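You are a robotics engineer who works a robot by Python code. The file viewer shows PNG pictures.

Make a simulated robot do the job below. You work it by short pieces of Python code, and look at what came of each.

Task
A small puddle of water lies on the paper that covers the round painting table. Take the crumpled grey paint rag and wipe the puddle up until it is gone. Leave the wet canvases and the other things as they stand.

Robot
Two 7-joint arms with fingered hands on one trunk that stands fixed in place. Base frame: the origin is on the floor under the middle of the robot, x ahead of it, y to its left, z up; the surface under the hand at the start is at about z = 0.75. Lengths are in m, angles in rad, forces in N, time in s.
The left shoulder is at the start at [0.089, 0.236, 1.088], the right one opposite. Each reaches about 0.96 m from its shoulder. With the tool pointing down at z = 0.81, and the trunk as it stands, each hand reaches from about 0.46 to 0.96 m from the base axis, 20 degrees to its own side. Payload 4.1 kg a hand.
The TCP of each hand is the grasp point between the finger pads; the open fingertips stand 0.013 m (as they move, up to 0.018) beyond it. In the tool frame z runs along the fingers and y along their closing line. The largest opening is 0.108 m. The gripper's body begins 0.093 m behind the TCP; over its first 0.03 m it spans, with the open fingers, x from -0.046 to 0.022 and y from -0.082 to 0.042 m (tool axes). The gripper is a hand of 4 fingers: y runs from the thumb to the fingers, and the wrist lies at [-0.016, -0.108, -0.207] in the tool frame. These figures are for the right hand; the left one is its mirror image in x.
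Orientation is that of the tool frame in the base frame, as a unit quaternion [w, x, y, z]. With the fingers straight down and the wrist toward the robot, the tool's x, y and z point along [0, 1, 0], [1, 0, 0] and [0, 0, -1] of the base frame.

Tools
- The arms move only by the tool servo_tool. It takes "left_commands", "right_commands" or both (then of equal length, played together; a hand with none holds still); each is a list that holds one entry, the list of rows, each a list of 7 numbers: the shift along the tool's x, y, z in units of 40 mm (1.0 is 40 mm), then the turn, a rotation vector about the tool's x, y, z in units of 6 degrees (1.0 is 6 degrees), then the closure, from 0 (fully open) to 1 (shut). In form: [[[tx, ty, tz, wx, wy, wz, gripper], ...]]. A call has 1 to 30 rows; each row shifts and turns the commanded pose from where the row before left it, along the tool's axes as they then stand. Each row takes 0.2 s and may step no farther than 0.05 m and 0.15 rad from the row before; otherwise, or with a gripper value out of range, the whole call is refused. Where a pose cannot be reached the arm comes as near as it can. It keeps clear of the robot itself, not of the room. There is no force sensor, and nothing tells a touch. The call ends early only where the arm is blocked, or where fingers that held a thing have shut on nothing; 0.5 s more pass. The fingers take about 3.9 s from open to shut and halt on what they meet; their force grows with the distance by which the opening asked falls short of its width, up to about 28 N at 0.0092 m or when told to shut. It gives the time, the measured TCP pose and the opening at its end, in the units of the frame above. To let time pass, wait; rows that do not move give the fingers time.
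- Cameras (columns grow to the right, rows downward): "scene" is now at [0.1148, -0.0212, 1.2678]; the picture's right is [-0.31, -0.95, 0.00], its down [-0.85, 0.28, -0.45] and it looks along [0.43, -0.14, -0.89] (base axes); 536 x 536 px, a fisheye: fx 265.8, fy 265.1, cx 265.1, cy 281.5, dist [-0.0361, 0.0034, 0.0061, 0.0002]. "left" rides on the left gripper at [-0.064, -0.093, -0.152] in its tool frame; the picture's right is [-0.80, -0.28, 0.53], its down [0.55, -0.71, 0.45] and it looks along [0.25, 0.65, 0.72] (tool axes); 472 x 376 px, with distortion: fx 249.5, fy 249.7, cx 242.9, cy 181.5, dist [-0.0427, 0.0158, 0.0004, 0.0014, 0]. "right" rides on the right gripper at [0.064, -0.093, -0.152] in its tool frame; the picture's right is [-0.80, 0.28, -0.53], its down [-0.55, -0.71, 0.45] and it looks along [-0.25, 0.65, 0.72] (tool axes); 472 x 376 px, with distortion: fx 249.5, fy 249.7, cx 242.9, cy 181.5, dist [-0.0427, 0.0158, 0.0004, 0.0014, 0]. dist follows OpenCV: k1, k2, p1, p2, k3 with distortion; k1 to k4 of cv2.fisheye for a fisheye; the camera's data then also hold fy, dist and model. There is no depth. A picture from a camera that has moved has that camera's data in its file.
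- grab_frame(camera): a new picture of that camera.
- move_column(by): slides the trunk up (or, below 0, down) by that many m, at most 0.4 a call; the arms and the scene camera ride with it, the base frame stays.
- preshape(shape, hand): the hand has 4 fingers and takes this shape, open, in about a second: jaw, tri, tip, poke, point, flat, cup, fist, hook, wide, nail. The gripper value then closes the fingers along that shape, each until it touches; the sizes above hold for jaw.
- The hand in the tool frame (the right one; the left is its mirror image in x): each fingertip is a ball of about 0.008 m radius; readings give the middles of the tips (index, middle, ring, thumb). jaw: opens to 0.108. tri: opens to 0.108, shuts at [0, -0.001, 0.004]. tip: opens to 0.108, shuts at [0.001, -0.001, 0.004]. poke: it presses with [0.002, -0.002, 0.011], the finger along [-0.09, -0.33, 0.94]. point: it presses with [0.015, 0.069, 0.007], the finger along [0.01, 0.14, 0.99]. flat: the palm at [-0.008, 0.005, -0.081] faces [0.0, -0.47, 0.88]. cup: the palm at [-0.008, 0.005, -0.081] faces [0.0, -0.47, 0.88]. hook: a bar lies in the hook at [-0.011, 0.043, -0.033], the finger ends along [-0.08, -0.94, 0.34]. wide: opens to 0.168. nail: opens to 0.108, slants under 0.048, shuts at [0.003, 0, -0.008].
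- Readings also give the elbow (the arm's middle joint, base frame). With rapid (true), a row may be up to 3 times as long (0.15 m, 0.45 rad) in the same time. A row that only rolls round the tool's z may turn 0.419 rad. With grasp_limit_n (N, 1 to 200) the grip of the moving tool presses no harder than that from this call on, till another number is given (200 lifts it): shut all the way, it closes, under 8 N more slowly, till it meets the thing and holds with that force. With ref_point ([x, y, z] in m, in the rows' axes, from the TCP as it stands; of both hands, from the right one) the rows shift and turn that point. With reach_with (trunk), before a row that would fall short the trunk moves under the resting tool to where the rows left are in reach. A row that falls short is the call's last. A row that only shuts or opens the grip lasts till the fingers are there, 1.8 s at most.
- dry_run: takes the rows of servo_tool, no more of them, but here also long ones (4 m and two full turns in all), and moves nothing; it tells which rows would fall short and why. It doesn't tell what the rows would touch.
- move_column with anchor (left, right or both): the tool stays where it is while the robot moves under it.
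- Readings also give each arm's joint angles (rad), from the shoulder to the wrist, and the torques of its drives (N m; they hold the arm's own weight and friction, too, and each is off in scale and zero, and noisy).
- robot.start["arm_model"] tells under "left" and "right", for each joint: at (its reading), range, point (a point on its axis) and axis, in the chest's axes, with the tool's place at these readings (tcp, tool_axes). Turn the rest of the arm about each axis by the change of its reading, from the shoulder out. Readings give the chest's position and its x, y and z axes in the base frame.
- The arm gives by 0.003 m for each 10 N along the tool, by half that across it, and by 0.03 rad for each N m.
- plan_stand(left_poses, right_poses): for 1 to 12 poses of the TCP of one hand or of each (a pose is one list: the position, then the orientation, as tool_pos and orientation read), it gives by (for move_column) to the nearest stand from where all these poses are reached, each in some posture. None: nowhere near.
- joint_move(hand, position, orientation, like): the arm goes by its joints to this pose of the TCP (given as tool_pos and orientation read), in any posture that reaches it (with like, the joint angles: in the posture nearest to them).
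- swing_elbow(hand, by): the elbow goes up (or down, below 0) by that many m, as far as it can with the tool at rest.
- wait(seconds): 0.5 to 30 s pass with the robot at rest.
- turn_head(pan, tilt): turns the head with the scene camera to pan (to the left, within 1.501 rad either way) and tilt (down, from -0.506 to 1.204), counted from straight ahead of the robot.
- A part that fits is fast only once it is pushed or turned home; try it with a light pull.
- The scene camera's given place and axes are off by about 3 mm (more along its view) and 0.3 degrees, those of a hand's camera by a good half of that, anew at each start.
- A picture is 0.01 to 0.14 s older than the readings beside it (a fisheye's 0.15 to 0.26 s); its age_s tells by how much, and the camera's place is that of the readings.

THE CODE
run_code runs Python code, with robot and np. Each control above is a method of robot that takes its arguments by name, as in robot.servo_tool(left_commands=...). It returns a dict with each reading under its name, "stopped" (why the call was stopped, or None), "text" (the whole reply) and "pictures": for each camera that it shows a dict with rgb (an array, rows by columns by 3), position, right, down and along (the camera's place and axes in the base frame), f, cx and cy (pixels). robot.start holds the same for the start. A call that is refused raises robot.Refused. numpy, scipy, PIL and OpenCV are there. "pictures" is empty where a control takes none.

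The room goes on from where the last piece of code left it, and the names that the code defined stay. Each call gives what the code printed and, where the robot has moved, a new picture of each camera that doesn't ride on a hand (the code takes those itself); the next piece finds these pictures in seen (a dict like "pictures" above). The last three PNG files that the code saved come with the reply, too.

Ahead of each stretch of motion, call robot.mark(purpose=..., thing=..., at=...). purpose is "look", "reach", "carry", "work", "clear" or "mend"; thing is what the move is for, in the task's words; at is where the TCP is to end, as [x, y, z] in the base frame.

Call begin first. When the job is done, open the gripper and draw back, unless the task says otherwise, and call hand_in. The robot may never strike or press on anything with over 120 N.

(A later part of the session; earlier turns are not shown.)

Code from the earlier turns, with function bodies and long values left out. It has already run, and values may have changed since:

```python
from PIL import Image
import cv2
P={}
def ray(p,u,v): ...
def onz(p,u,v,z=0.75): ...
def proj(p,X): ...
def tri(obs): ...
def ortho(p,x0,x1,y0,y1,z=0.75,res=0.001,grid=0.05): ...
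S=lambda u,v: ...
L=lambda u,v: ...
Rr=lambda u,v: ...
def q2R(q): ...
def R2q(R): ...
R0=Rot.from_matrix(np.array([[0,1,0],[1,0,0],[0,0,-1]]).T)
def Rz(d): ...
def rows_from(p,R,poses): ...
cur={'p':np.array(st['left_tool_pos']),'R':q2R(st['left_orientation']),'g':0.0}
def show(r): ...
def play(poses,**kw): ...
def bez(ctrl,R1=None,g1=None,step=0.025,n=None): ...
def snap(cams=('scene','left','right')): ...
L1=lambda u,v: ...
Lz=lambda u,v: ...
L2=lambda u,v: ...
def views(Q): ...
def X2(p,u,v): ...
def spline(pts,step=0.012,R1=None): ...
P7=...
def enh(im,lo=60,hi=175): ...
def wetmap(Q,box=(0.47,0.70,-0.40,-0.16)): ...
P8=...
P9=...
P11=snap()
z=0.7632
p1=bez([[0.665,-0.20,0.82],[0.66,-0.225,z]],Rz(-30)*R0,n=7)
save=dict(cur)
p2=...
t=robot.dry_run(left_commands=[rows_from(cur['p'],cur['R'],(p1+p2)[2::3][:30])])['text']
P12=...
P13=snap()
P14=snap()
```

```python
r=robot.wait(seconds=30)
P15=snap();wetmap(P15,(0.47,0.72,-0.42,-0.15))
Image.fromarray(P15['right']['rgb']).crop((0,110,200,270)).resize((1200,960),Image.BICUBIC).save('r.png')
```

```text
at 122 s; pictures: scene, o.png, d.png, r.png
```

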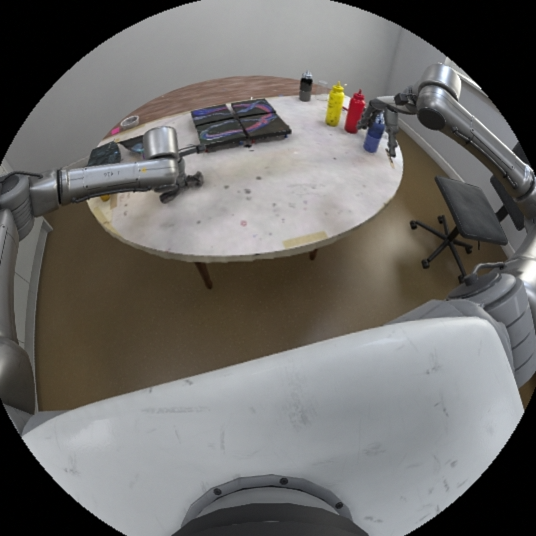

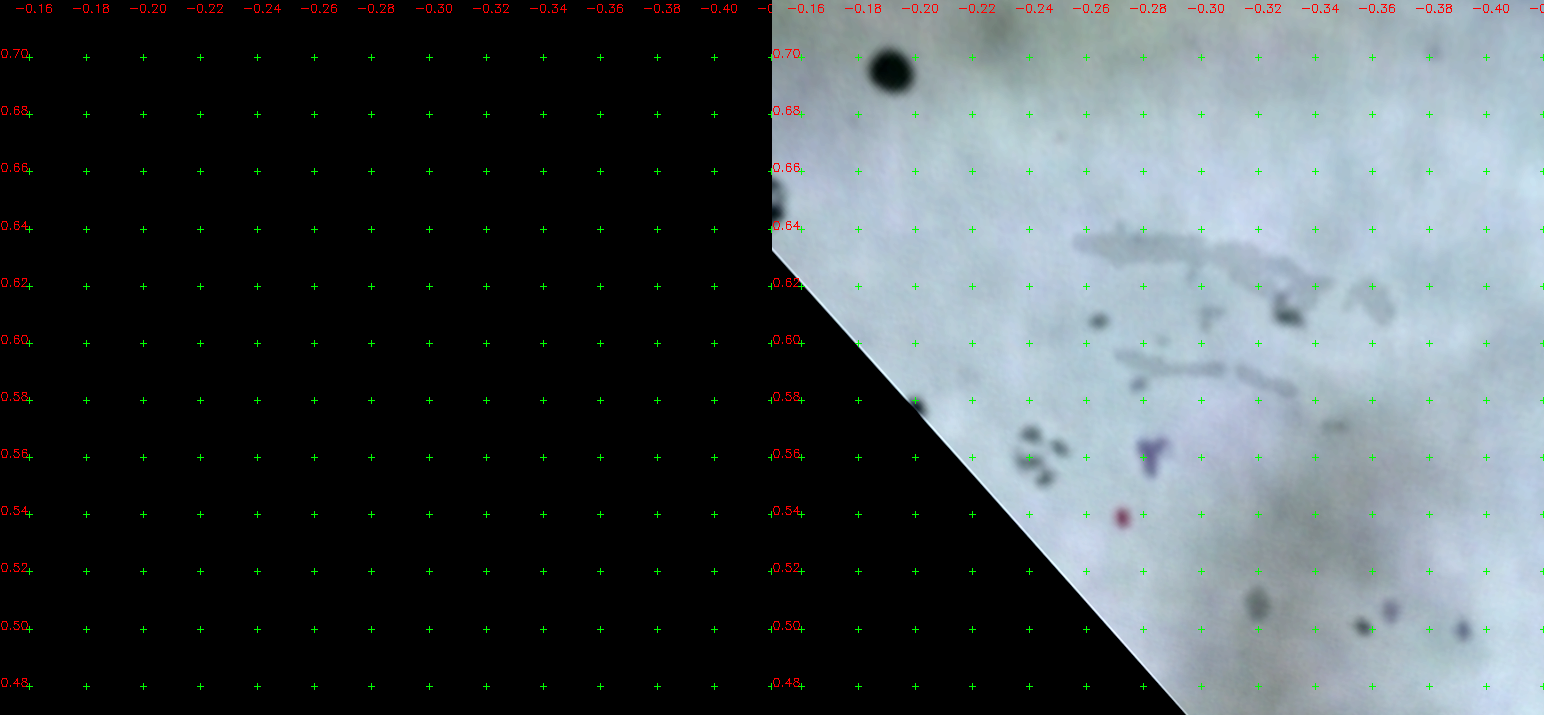

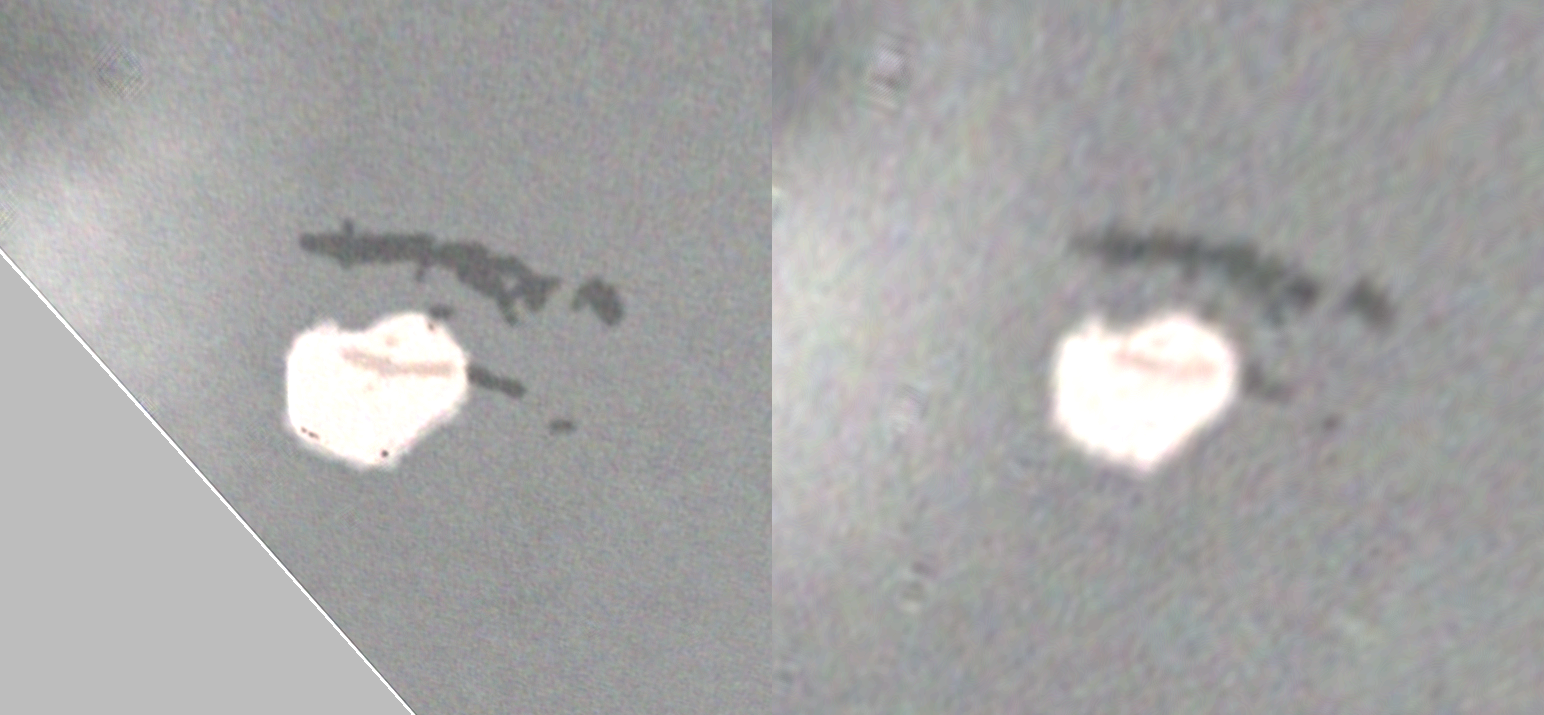

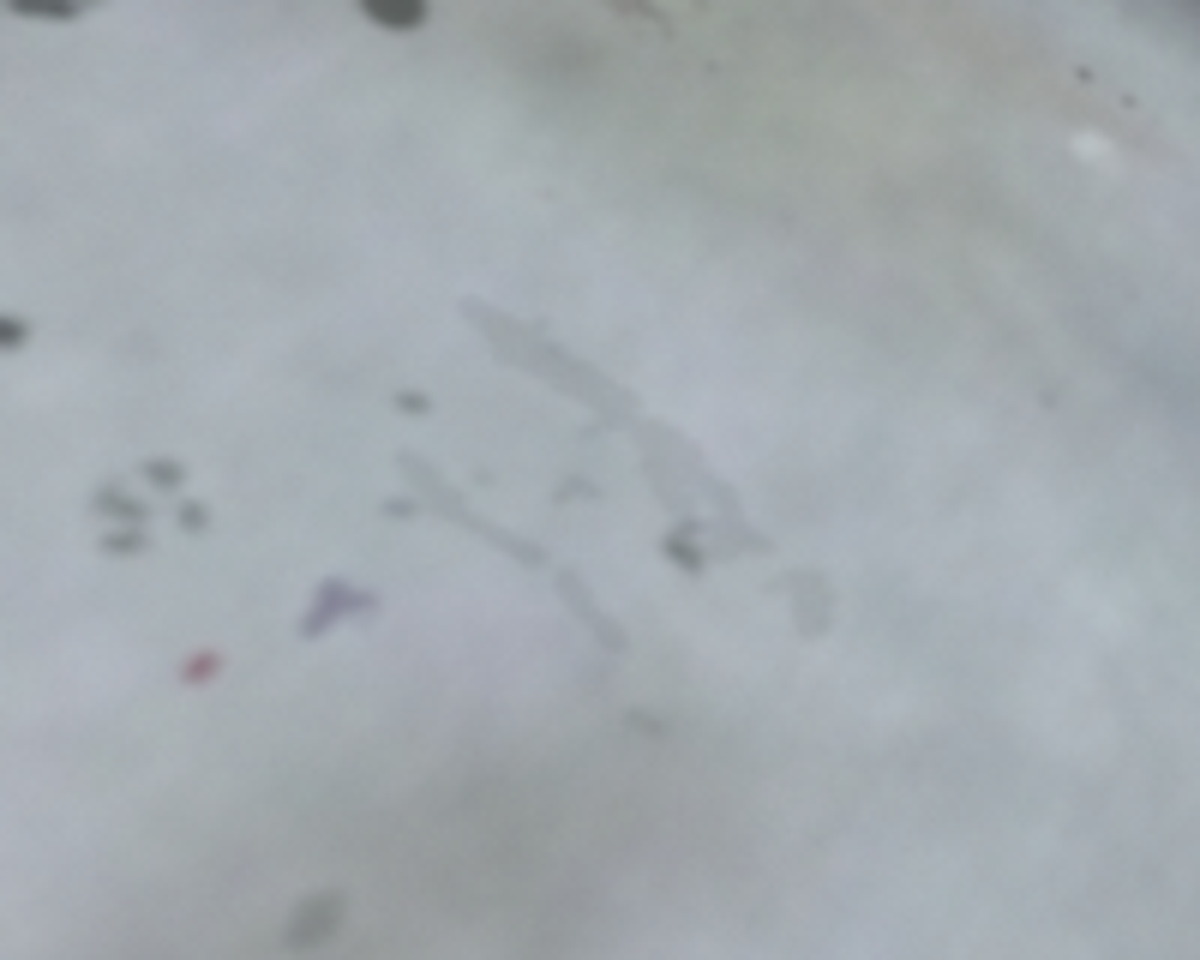

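```python
from scipy.ndimage import median_filter,gaussian_filter
box=(0.50,0.67,-0.39,-0.22)
def og(p): return ortho(p,*box,z=0.7515,res=0.0005,grid=0).astype(float).mean(2)+1
ref0=og(P['right']);ref1=og(P11['right'])
from scipy.ndimage import binary_dilation
rt=ref1/ref0;rt/=np.median(rt);m=binary_dilation(gaussian_filter(rt,2)>1.06,iterations=6)
k=np.median((ref0/ref1)[binary_dilation(m,iterations=8)&~m])
ref=np.where(m,ref1*k,ref0)
tiles=[]
for n,Q in [('20',P7),('32',P8),('47',P9),('58',P11),('74',P12),('77',P13),('92',P14),('122',P15)]:
    d=gaussian_filter(og(Q['right'])/ref,1)
    from scipy.ndimage import percentile_filter
    bg=cv2.resize(gaussian_filter(percentile_filter(d[::5,::5],75,size=15),3),d.shape[::-1])
    d=d/bg
    im=np.clip(220+(d-1)*1800,0,255).astype(np.uint8).copy();cv2.putText(im,n,(5,330),0,0.7,0,2);tiles.append(im)
    f=lambda x,y:round(float(d[int((box[1]-x)/0.0005),int((box[3]-y)/0.0005)]),3)
    print(n,f(0.53,-0.29),f(0.578,-0.362),f(0.635,-0.285),f(0.616,-0.36),f(0.544,-0.315))
Image.fromarray(np.vstack([np.hstack(tiles[:4]),np.hstack(tiles[4:])])).save('t.png')
```

```text
20 0.941 1.0 0.354 0.987 1.01
32 0.976 0.936 0.877 1.0 0.99
47 0.98 0.968 0.991 0.991 0.964
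58 0.973 0.983 0.932 0.94 0.975
74 0.991 0.994 0.934 0.935 1.002
77 0.997 0.994 0.931 0.946 1.008
92 0.992 1.001 0.931 0.944 1.004
122 0.99 1.0 0.923 0.94 1.004
at 122 s; pictures: t.png
```

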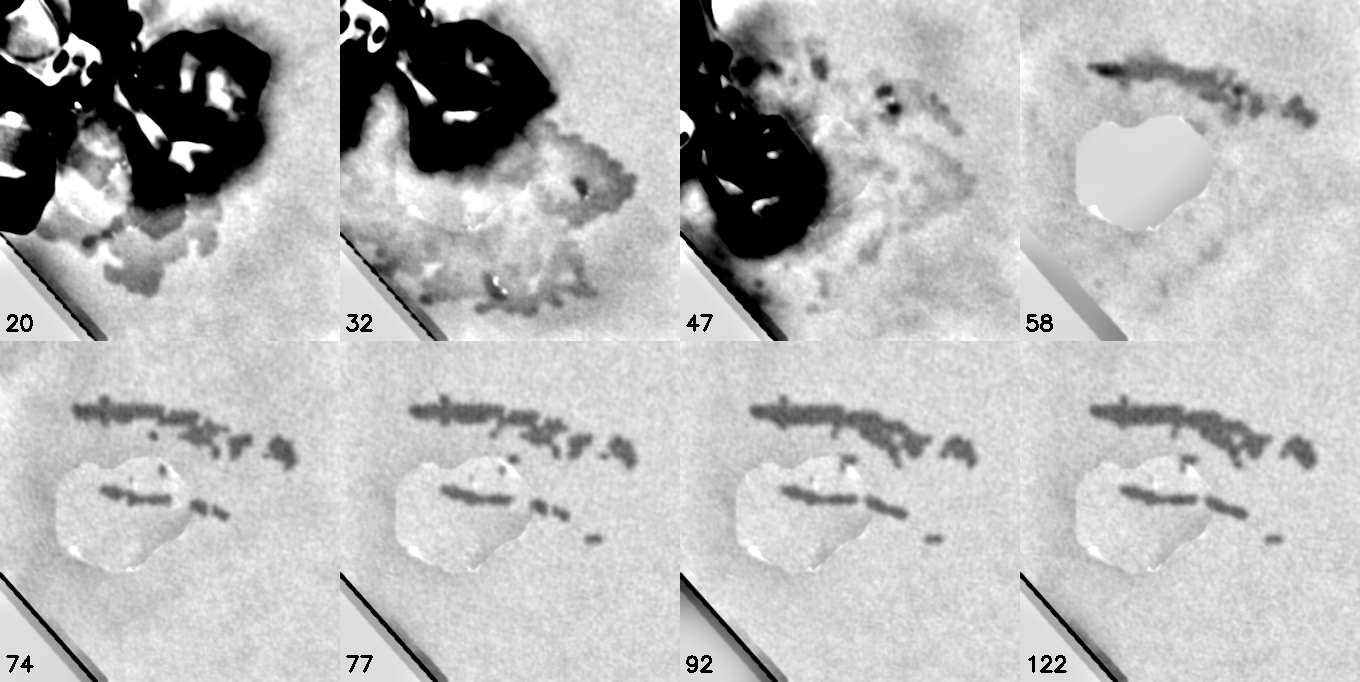

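```python
z=0.7628
save=dict(cur)
p1=bez([[0.74,0.02,0.84],[0.675,-0.19,0.85],[0.665,-0.235,z]],Rz(-30)*R0,n=12)
cur.update(p=p1[-1][0],R=p1[-1][1])
pts=[[0.664,-0.28,z]]
N=4
for a in np.arange(0,N*360+1,45):
    u=a/(N*360);e=max(0,(u-0.2)/0.8)
    cx=0.622+0.012*e;cy=-0.318+0.07*e
    pts.append([cx+0.034*np.cos(np.radians(a)),cy-0.02*np.sin(np.radians(a)),z])
pts=pts[:-2]+[[0.655,-0.21,z]]
p2=spline(pts,step=0.009)
cur.update(save)
t=robot.dry_run(left_commands=[rows_from(cur['p'],cur['R'],(p1[3::4]+p2[1::2])[:30])])['text'];print(len(p2),t)
if t.startswith('every'):
    robot.mark(purpose='work',thing='puddle of water',at=[0.655,-0.21,z])
    r=play(p1+p2)
    if not r['stopped']:
        robot.mark(purpose='carry',thing='crumpled grey paint rag',at=[0.745,0.031,0.768])
        r=play(bez([[0.662,-0.195,0.82],[0.685,-0.125,0.83]],Rz(-18)*R0,n=6))
    P16=snap();wetmap(P16,(0.47,0.72,-0.42,-0.15))
    Image.fromarray(P16['left']['rgb']).resize((1416,1128),Image.BICUBIC).save('l.png')
```

```text
85 every row is in reach
left fingertips at the last pose, as now bent (base frame): [[0.608, -0.31, 0.759], [0.617, -0.291, 0.759], [0.624, -0.276, 0.764], [0.602, -0.296, 0.761]]
{'stopped': None, 'time_s': 143.9, 'left_tool_pos': [0.655, -0.2067, 0.7638], 'left_orientation': [0.0, 0.865, 0.501, 0.001], 'left_finger_gap': 0.0, 'left_fingertips': [[-0.0106, 0.0047, 0.005], [0.0116, 0.0018, 0.0052], [0.027, 0.0012, -0.0002], [-0.0004, -0.0074, 0.0029]], 'left_joint torques': [22.0, 5.74, 11.06, -2.11, -0.8, 0.05, -0.01], 'left_joint angles': [1.585, 0.223, -1.737, 1.456, 0.883, -0.867, 1.422], 'left_elbow': [0.472, 0.1764, 1.0824], 'chest position': [0.0044, -0.0019, 1.0773]}
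cmd [ 0.655  -0.21    0.7628]
{'stopped': None, 'time_s': 145.6, 'left_tool_pos': [0.6844, -0.123, 0.8314], 'left_orientation': [-0.003, 0.808, 0.589, 0.001], 'left_finger_gap': 0.0, 'left_fingertips': [[-0.0106, 0.0047, 0.005], [0.0116, 0.0018, 0.0052], [0.027, 0.0012, -0.0002], [-0.0004, -0.0074, 0.0029]], 'left_joint torques': [22.45, 6.34, 11.52, -1.75, -0.81, -0.15, 0.04], 'left_joint angles': [1.66, 0.424, -1.7, 1.623, 0.96, -1.0, 1.524], 'left_elbow': [0.4742, 0.2399, 1.1343], 'chest position': [0.0045, -0.0022, 1.077]}
cmd [ 0.685 -0.125  0.83 ]
at 146 s; pictures: scene, o.png, d.png, l.png
```

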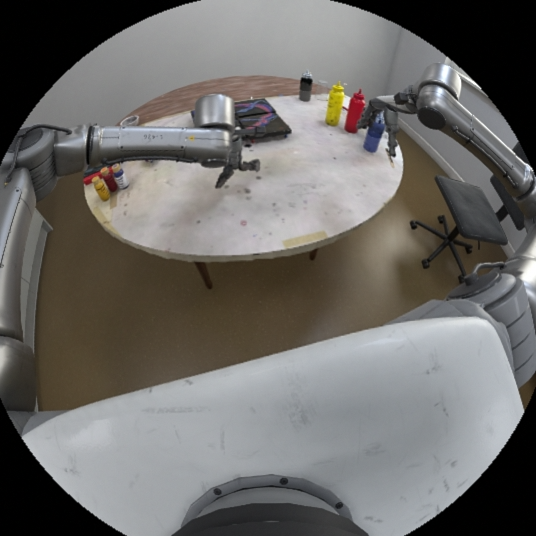

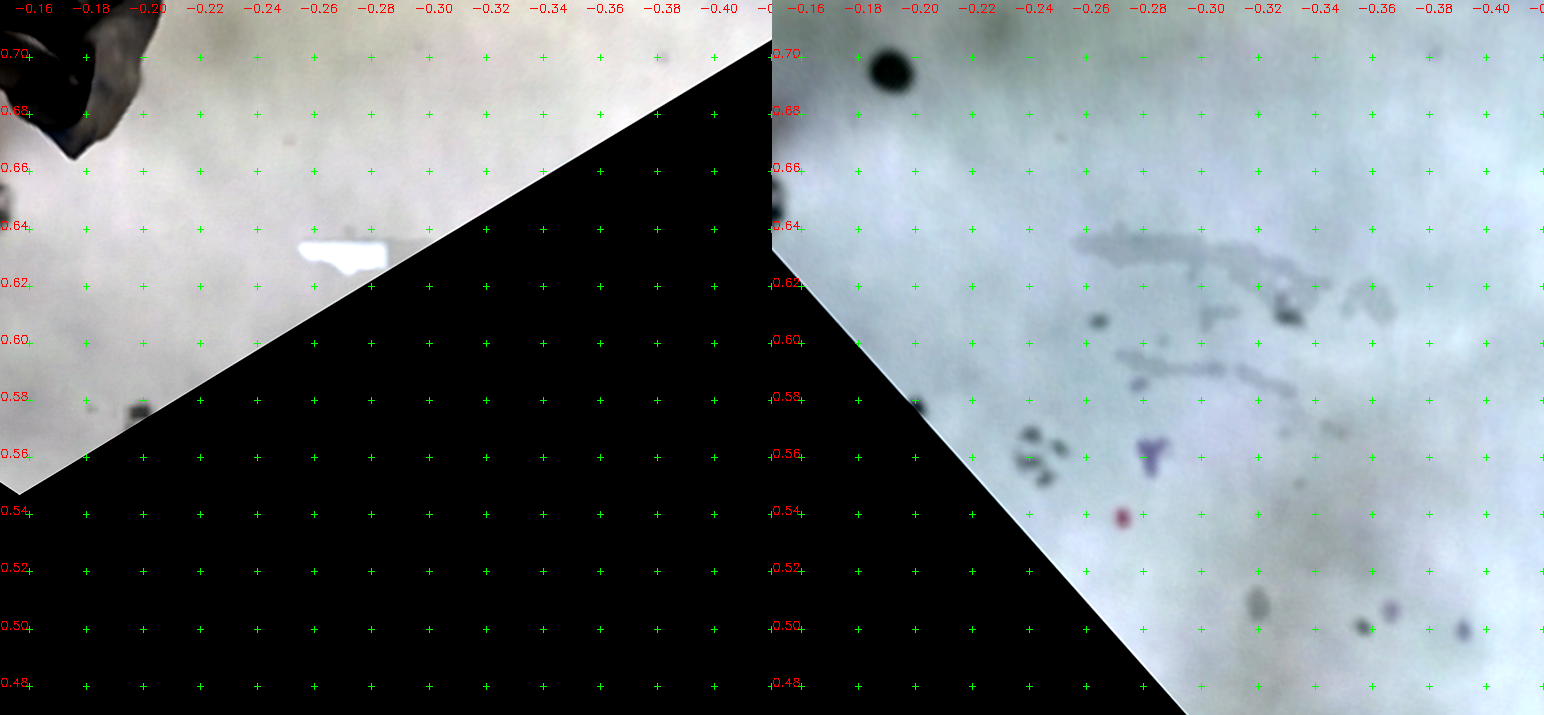

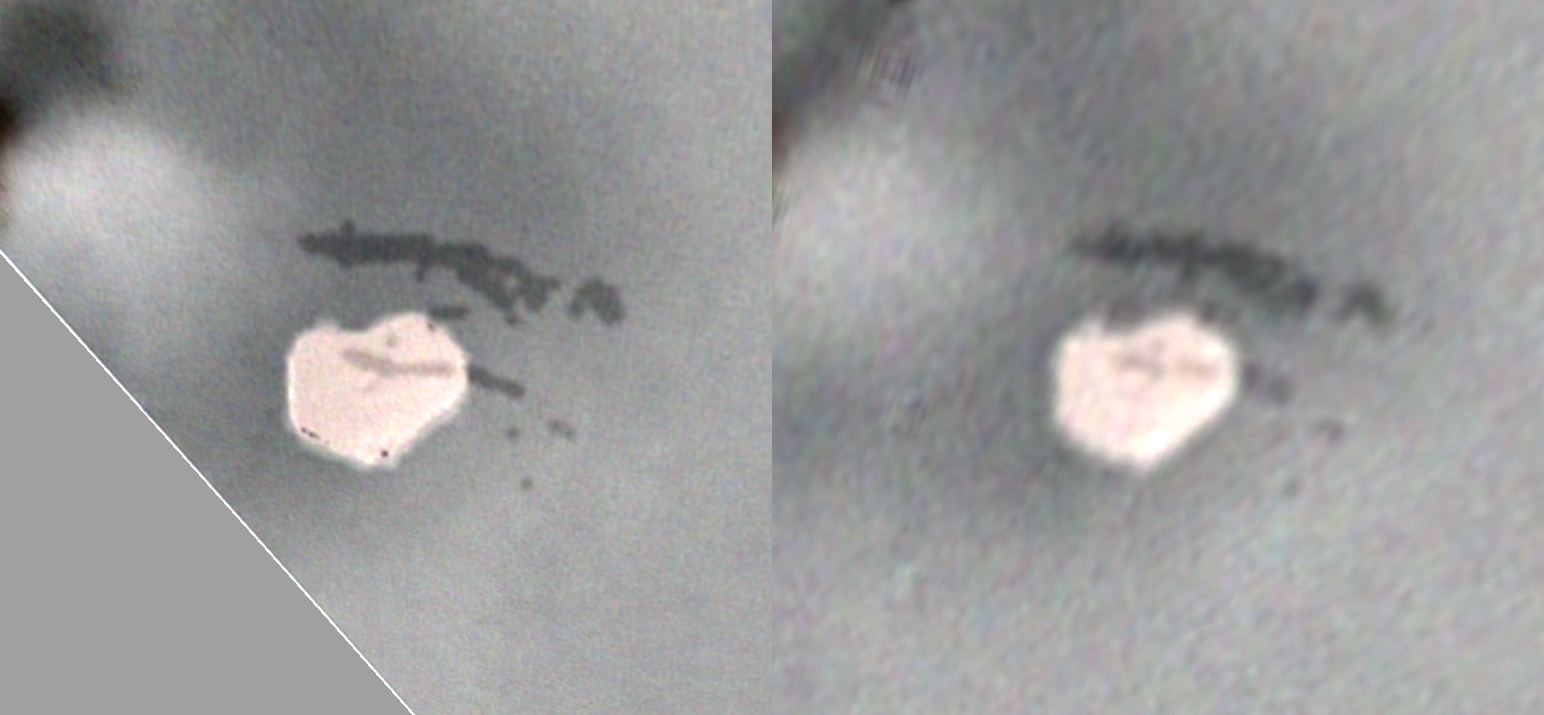

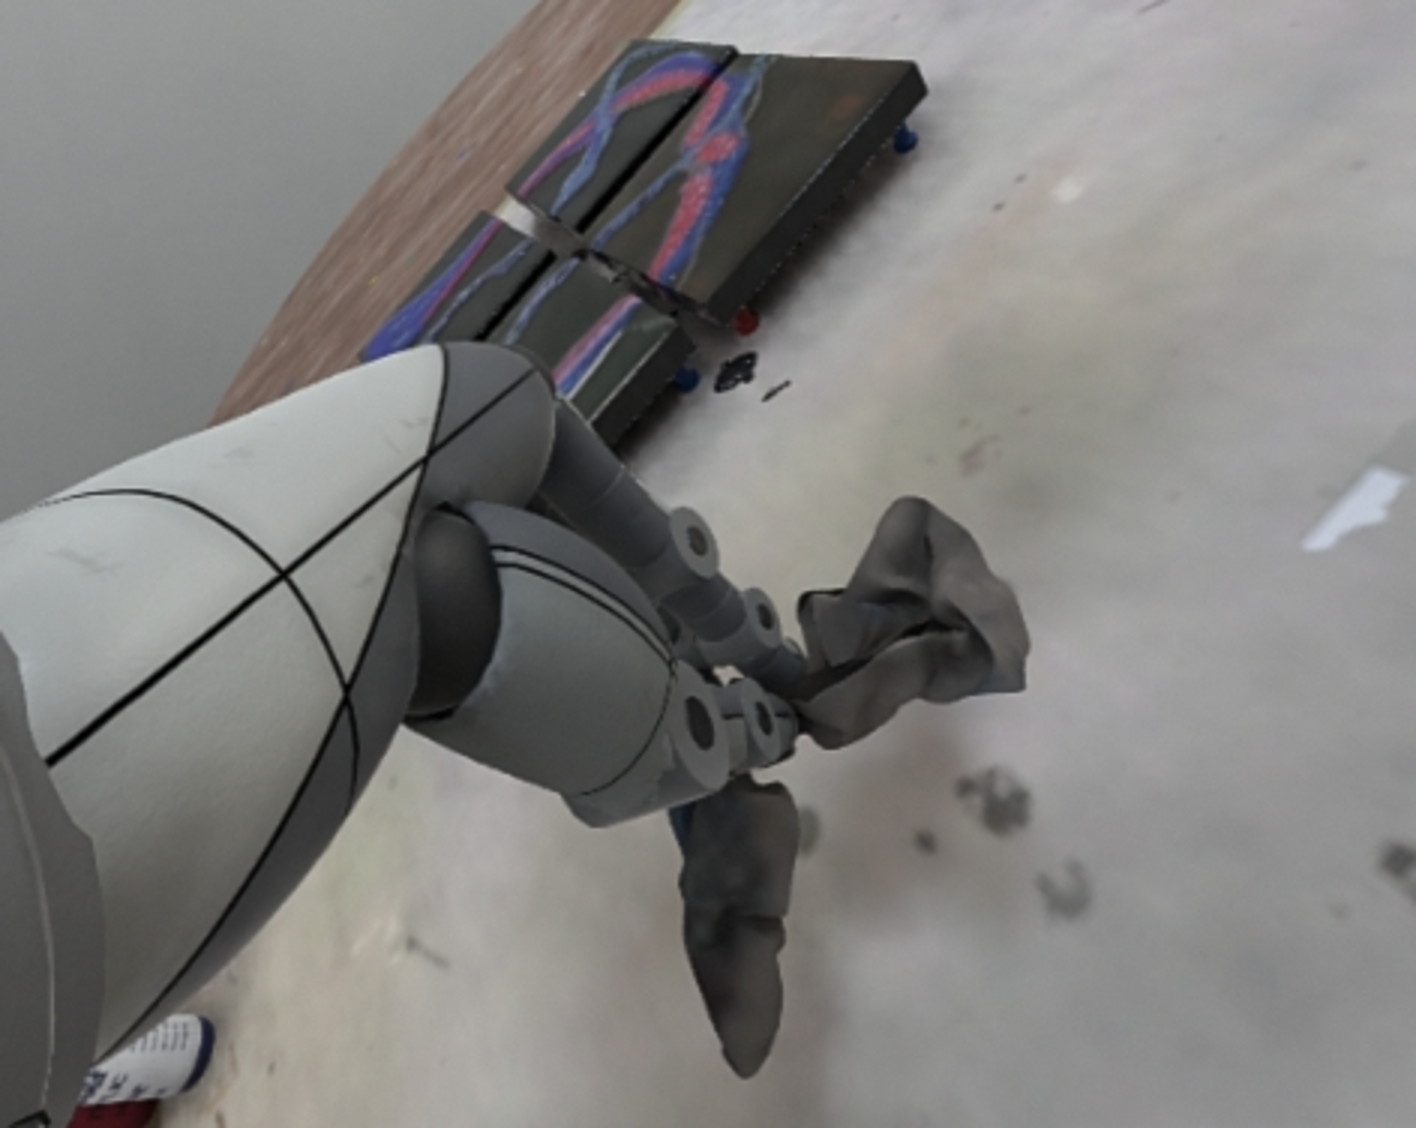

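```python
robot.mark(purpose='carry',thing='crumpled grey paint rag',at=[0.748,0.031,0.768])
r=play(bez([[0.715,-0.04,0.84],[0.748,0.031,0.84],[0.748,0.031,0.768]],Rz(2)*R0,n=11))
robot.mark(purpose='clear',thing='crumpled grey paint rag',at=[0.68,0.10,0.95])
r=play([(cur['p'],cur['R'],0.35)])
r=play(bez([[0.748,0.031,0.83]],g1=0.1,n=5))
P17=snap();views(P17)
```

```text
{'stopped': None, 'time_s': 148.4, 'left_tool_pos': [0.7452, 0.0351, 0.7708], 'left_orientation': [0.001, 0.694, 0.72, 0.0], 'left_finger_gap': 0.0, 'left_fingertips': [[-0.0106, 0.0047, 0.005], [0.0116, 0.0018, 0.0052], [0.027, 0.0012, -0.0002], [-0.0004, -0.0074, 0.0029]], 'left_joint torques': [23.13, 5.47, 11.79, -1.35, -0.67, -0.22, 0.04], 'left_joint angles': [1.518, 0.607, -1.768, 1.597, 0.848, -1.023, 1.698], 'left_elbow': [0.4645, 0.3242, 1.0982], 'chest position': [0.0046, -0.0035, 1.0775]}
cmd [0.748 0.031 0.768]
{'stopped': None, 'time_s': 149.6, 'left_tool_pos': [0.7452, 0.035, 0.7709], 'left_orientation': [0.001, 0.694, 0.72, 0.0], 'left_finger_gap': 0.0702, 'left_fingertips': [[-0.0098, 0.0426, 0.0043], [0.0094, 0.0412, 0.0035], [0.0269, 0.0428, -0.0002], [0.0052, -0.0435, 0.0029]], 'left_joint torques': [23.83, 5.66, 11.67, -1.33, -0.74, -0.08, 0.11], 'left_joint angles': [1.518, 0.607, -1.768, 1.597, 0.848, -1.023, 1.698], 'left_elbow': [0.4683, 0.3244, 1.0993], 'chest position': [0.0046, -0.0035, 1.0775]}
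cmd [0.748 0.031 0.768]
{'stopped': None, 'time_s': 151.1, 'left_tool_pos': [0.7457, 0.0336, 0.8323], 'left_orientation': [0.0, 0.693, 0.721, 0.001], 'left_finger_gap': 0.0967, 'left_fingertips': [[-0.0089, 0.0558, 0.0039], [0.0106, 0.0562, 0.0036], [0.0273, 0.0561, 0.0], [0.0072, -0.0558, 0.0032]], 'left_joint torques': [24.1, 5.2, 12.26, -1.64, -0.77, -0.16, -0.02], 'left_joint angles': [1.611, 0.651, -1.731, 1.649, 0.956, -1.068, 1.648], 'left_elbow': [0.4606, 0.3297, 1.1407], 'chest position': [0.0045, -0.0014, 1.0772]}
cmd [0.748 0.031 0.83 ]
at 151 s; pictures: scene, l.png, r.png, s.png
```

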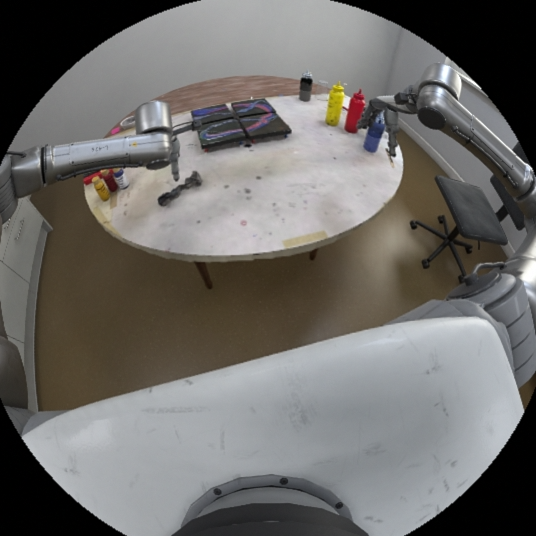

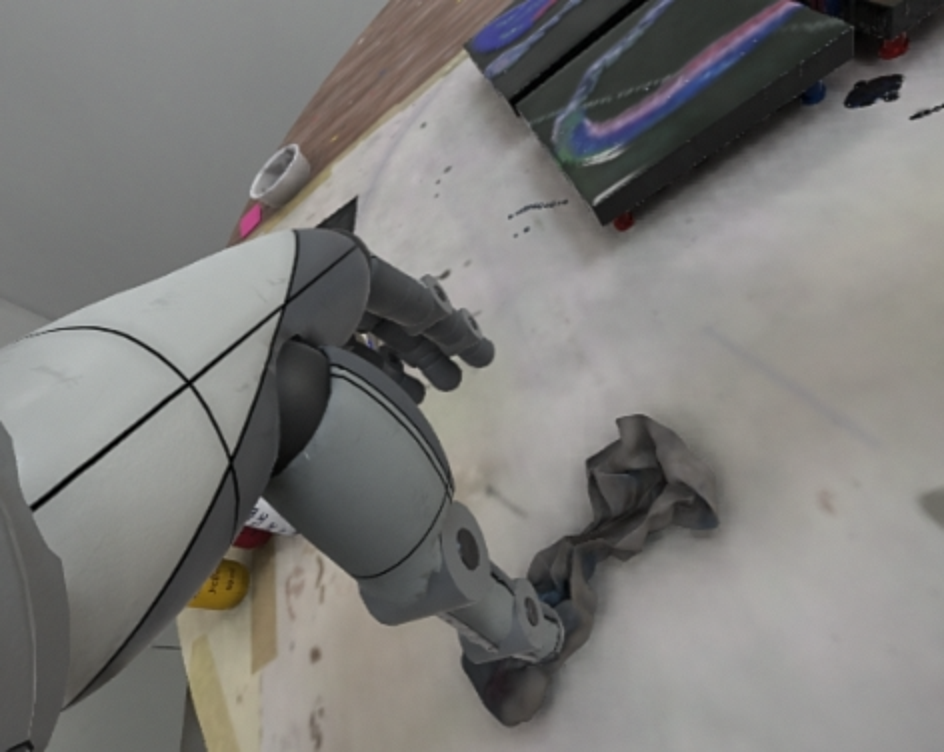

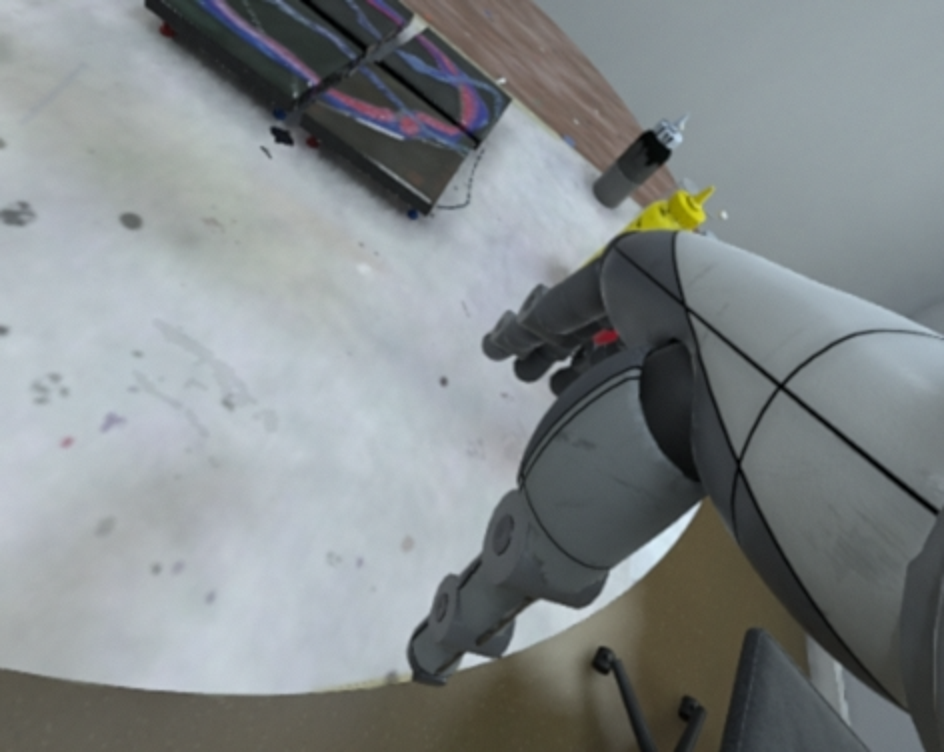

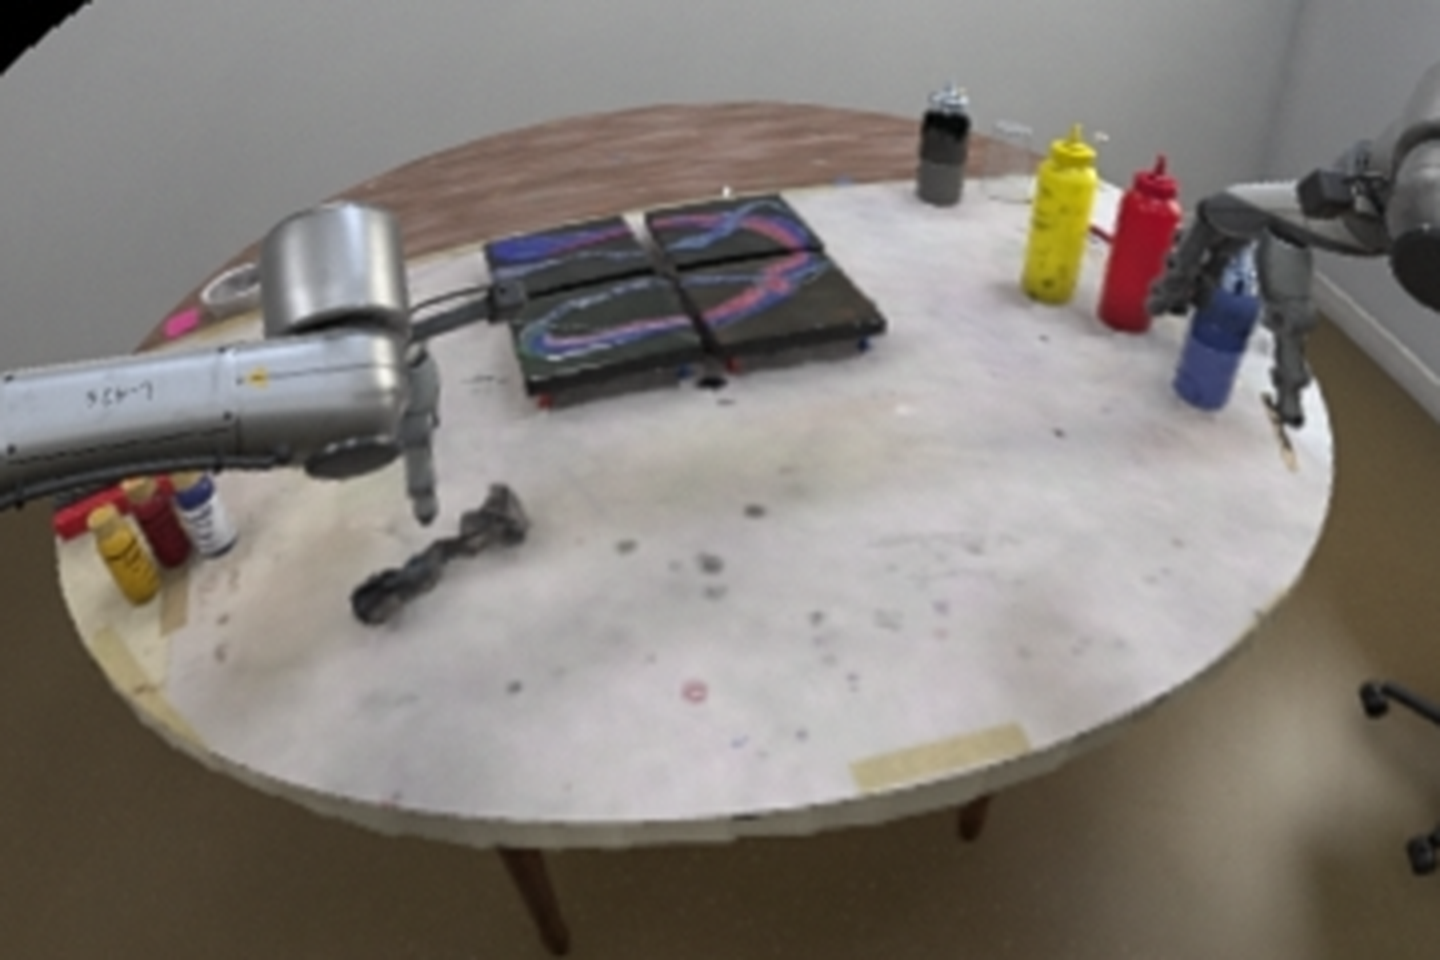

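```python
robot.mark(purpose='clear',thing='crumpled grey paint rag',at=[0.67,0.14,0.958])
r=play(bez([[0.74,0.04,0.90],[0.67,0.14,0.958]],R0,0.0,n=7))
P18=snap()
box=(0.42,0.90,-0.52,0.22)
n=ortho(P18['scene'],*box,res=0.0008,grid=0).astype(float);o=ortho(P['scene'],*box,res=0.0008,grid=0).astype(float)
d=(n+1)/(o+1);d/=np.median(d,axis=(0,1))
Image.fromarray(np.clip(160+(d-1)*600,0,255).astype(np.uint8)).save('d.png')
Image.fromarray(P18['left']['rgb']).resize((944,752),Image.BICUBIC).save('l.png')
Image.fromarray(P18['scene']['rgb']).crop((70,50,430,290)).resize((1440,960),Image.LANCZOS).save('s.png')
```

```text
{'stopped': None, 'time_s': 153.0, 'left_tool_pos': [0.6711, 0.1425, 0.9593], 'left_orientation': [0.001, 0.706, 0.709, 0.002], 'left_finger_gap': 0.1077, 'left_fingertips': [[-0.0081, 0.0567, 0.0054], [0.009, 0.0621, 0.0045], [0.028, 0.062, 0.0003], [0.007, -0.0609, 0.0014]], 'left_joint torques': [19.28, 3.86, 12.68, -2.36, -0.82, -0.2, -0.07], 'left_joint angles': [1.768, 1.072, -1.677, 2.068, 1.101, -1.133, 1.541], 'left_elbow': [0.3817, 0.448, 1.2278], 'chest position': [0.0044, -0.0012, 1.0784]}
cmd [0.67  0.14  0.958]
at 153 s; pictures: scene, d.png, l.png, s.png
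```

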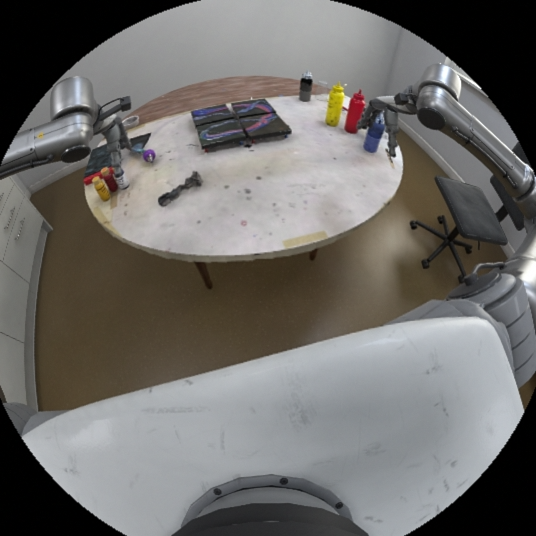

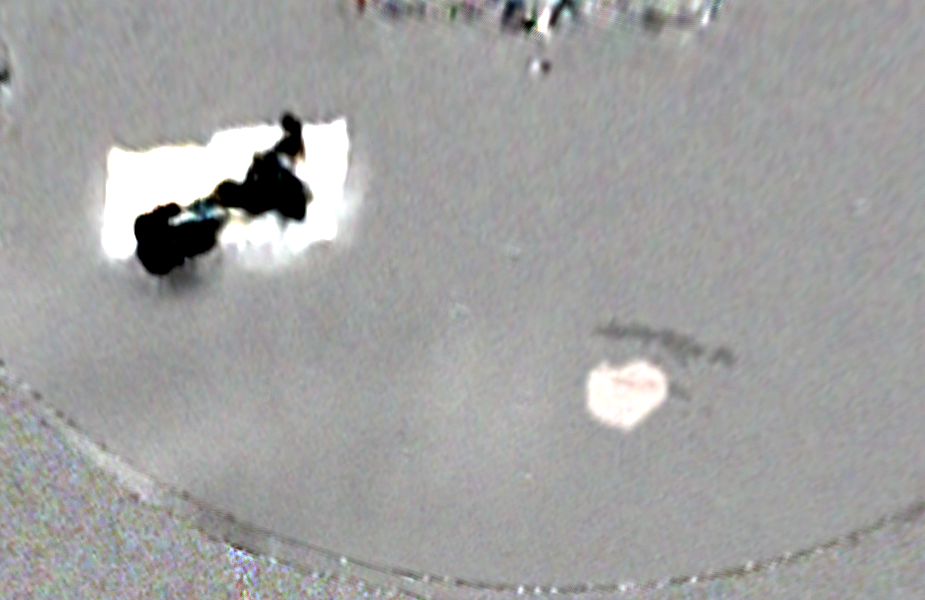

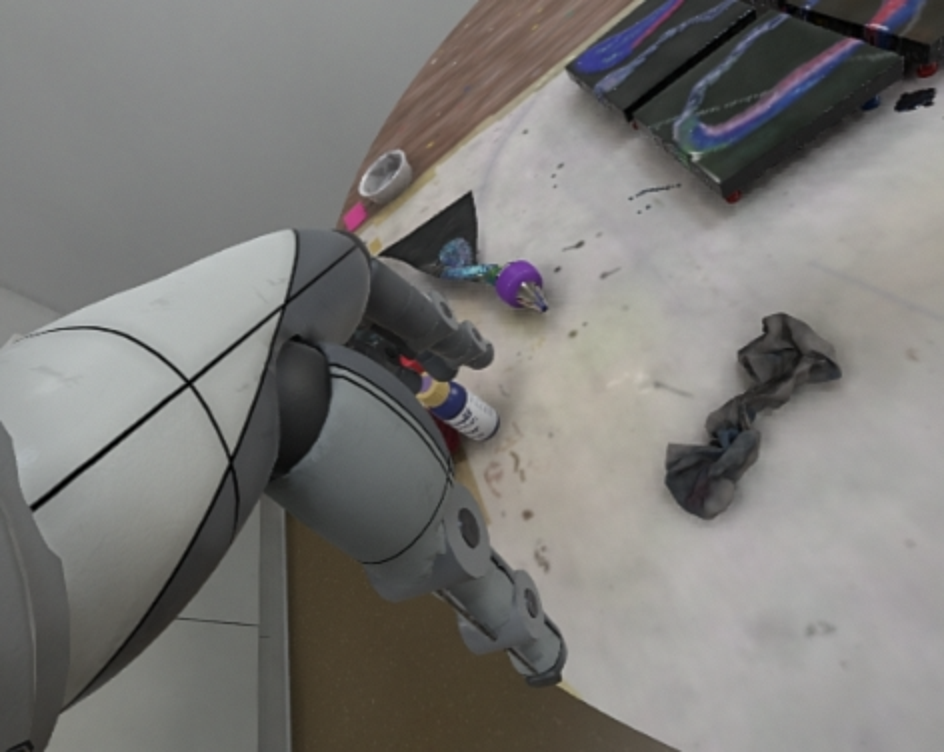

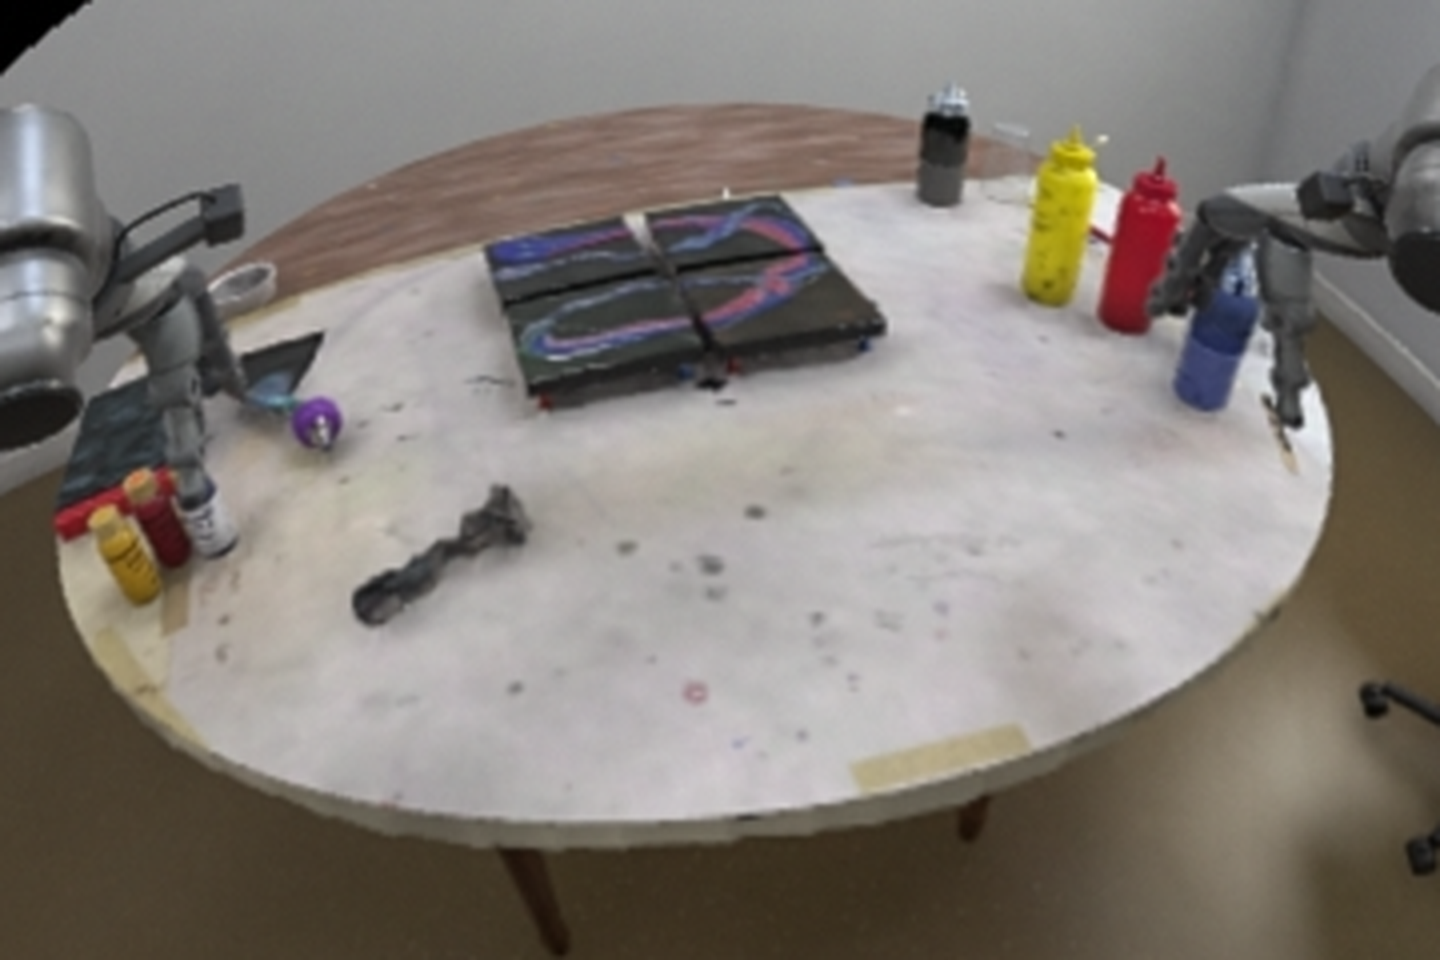

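Request:
hand_in()

```text
Handed in.
```

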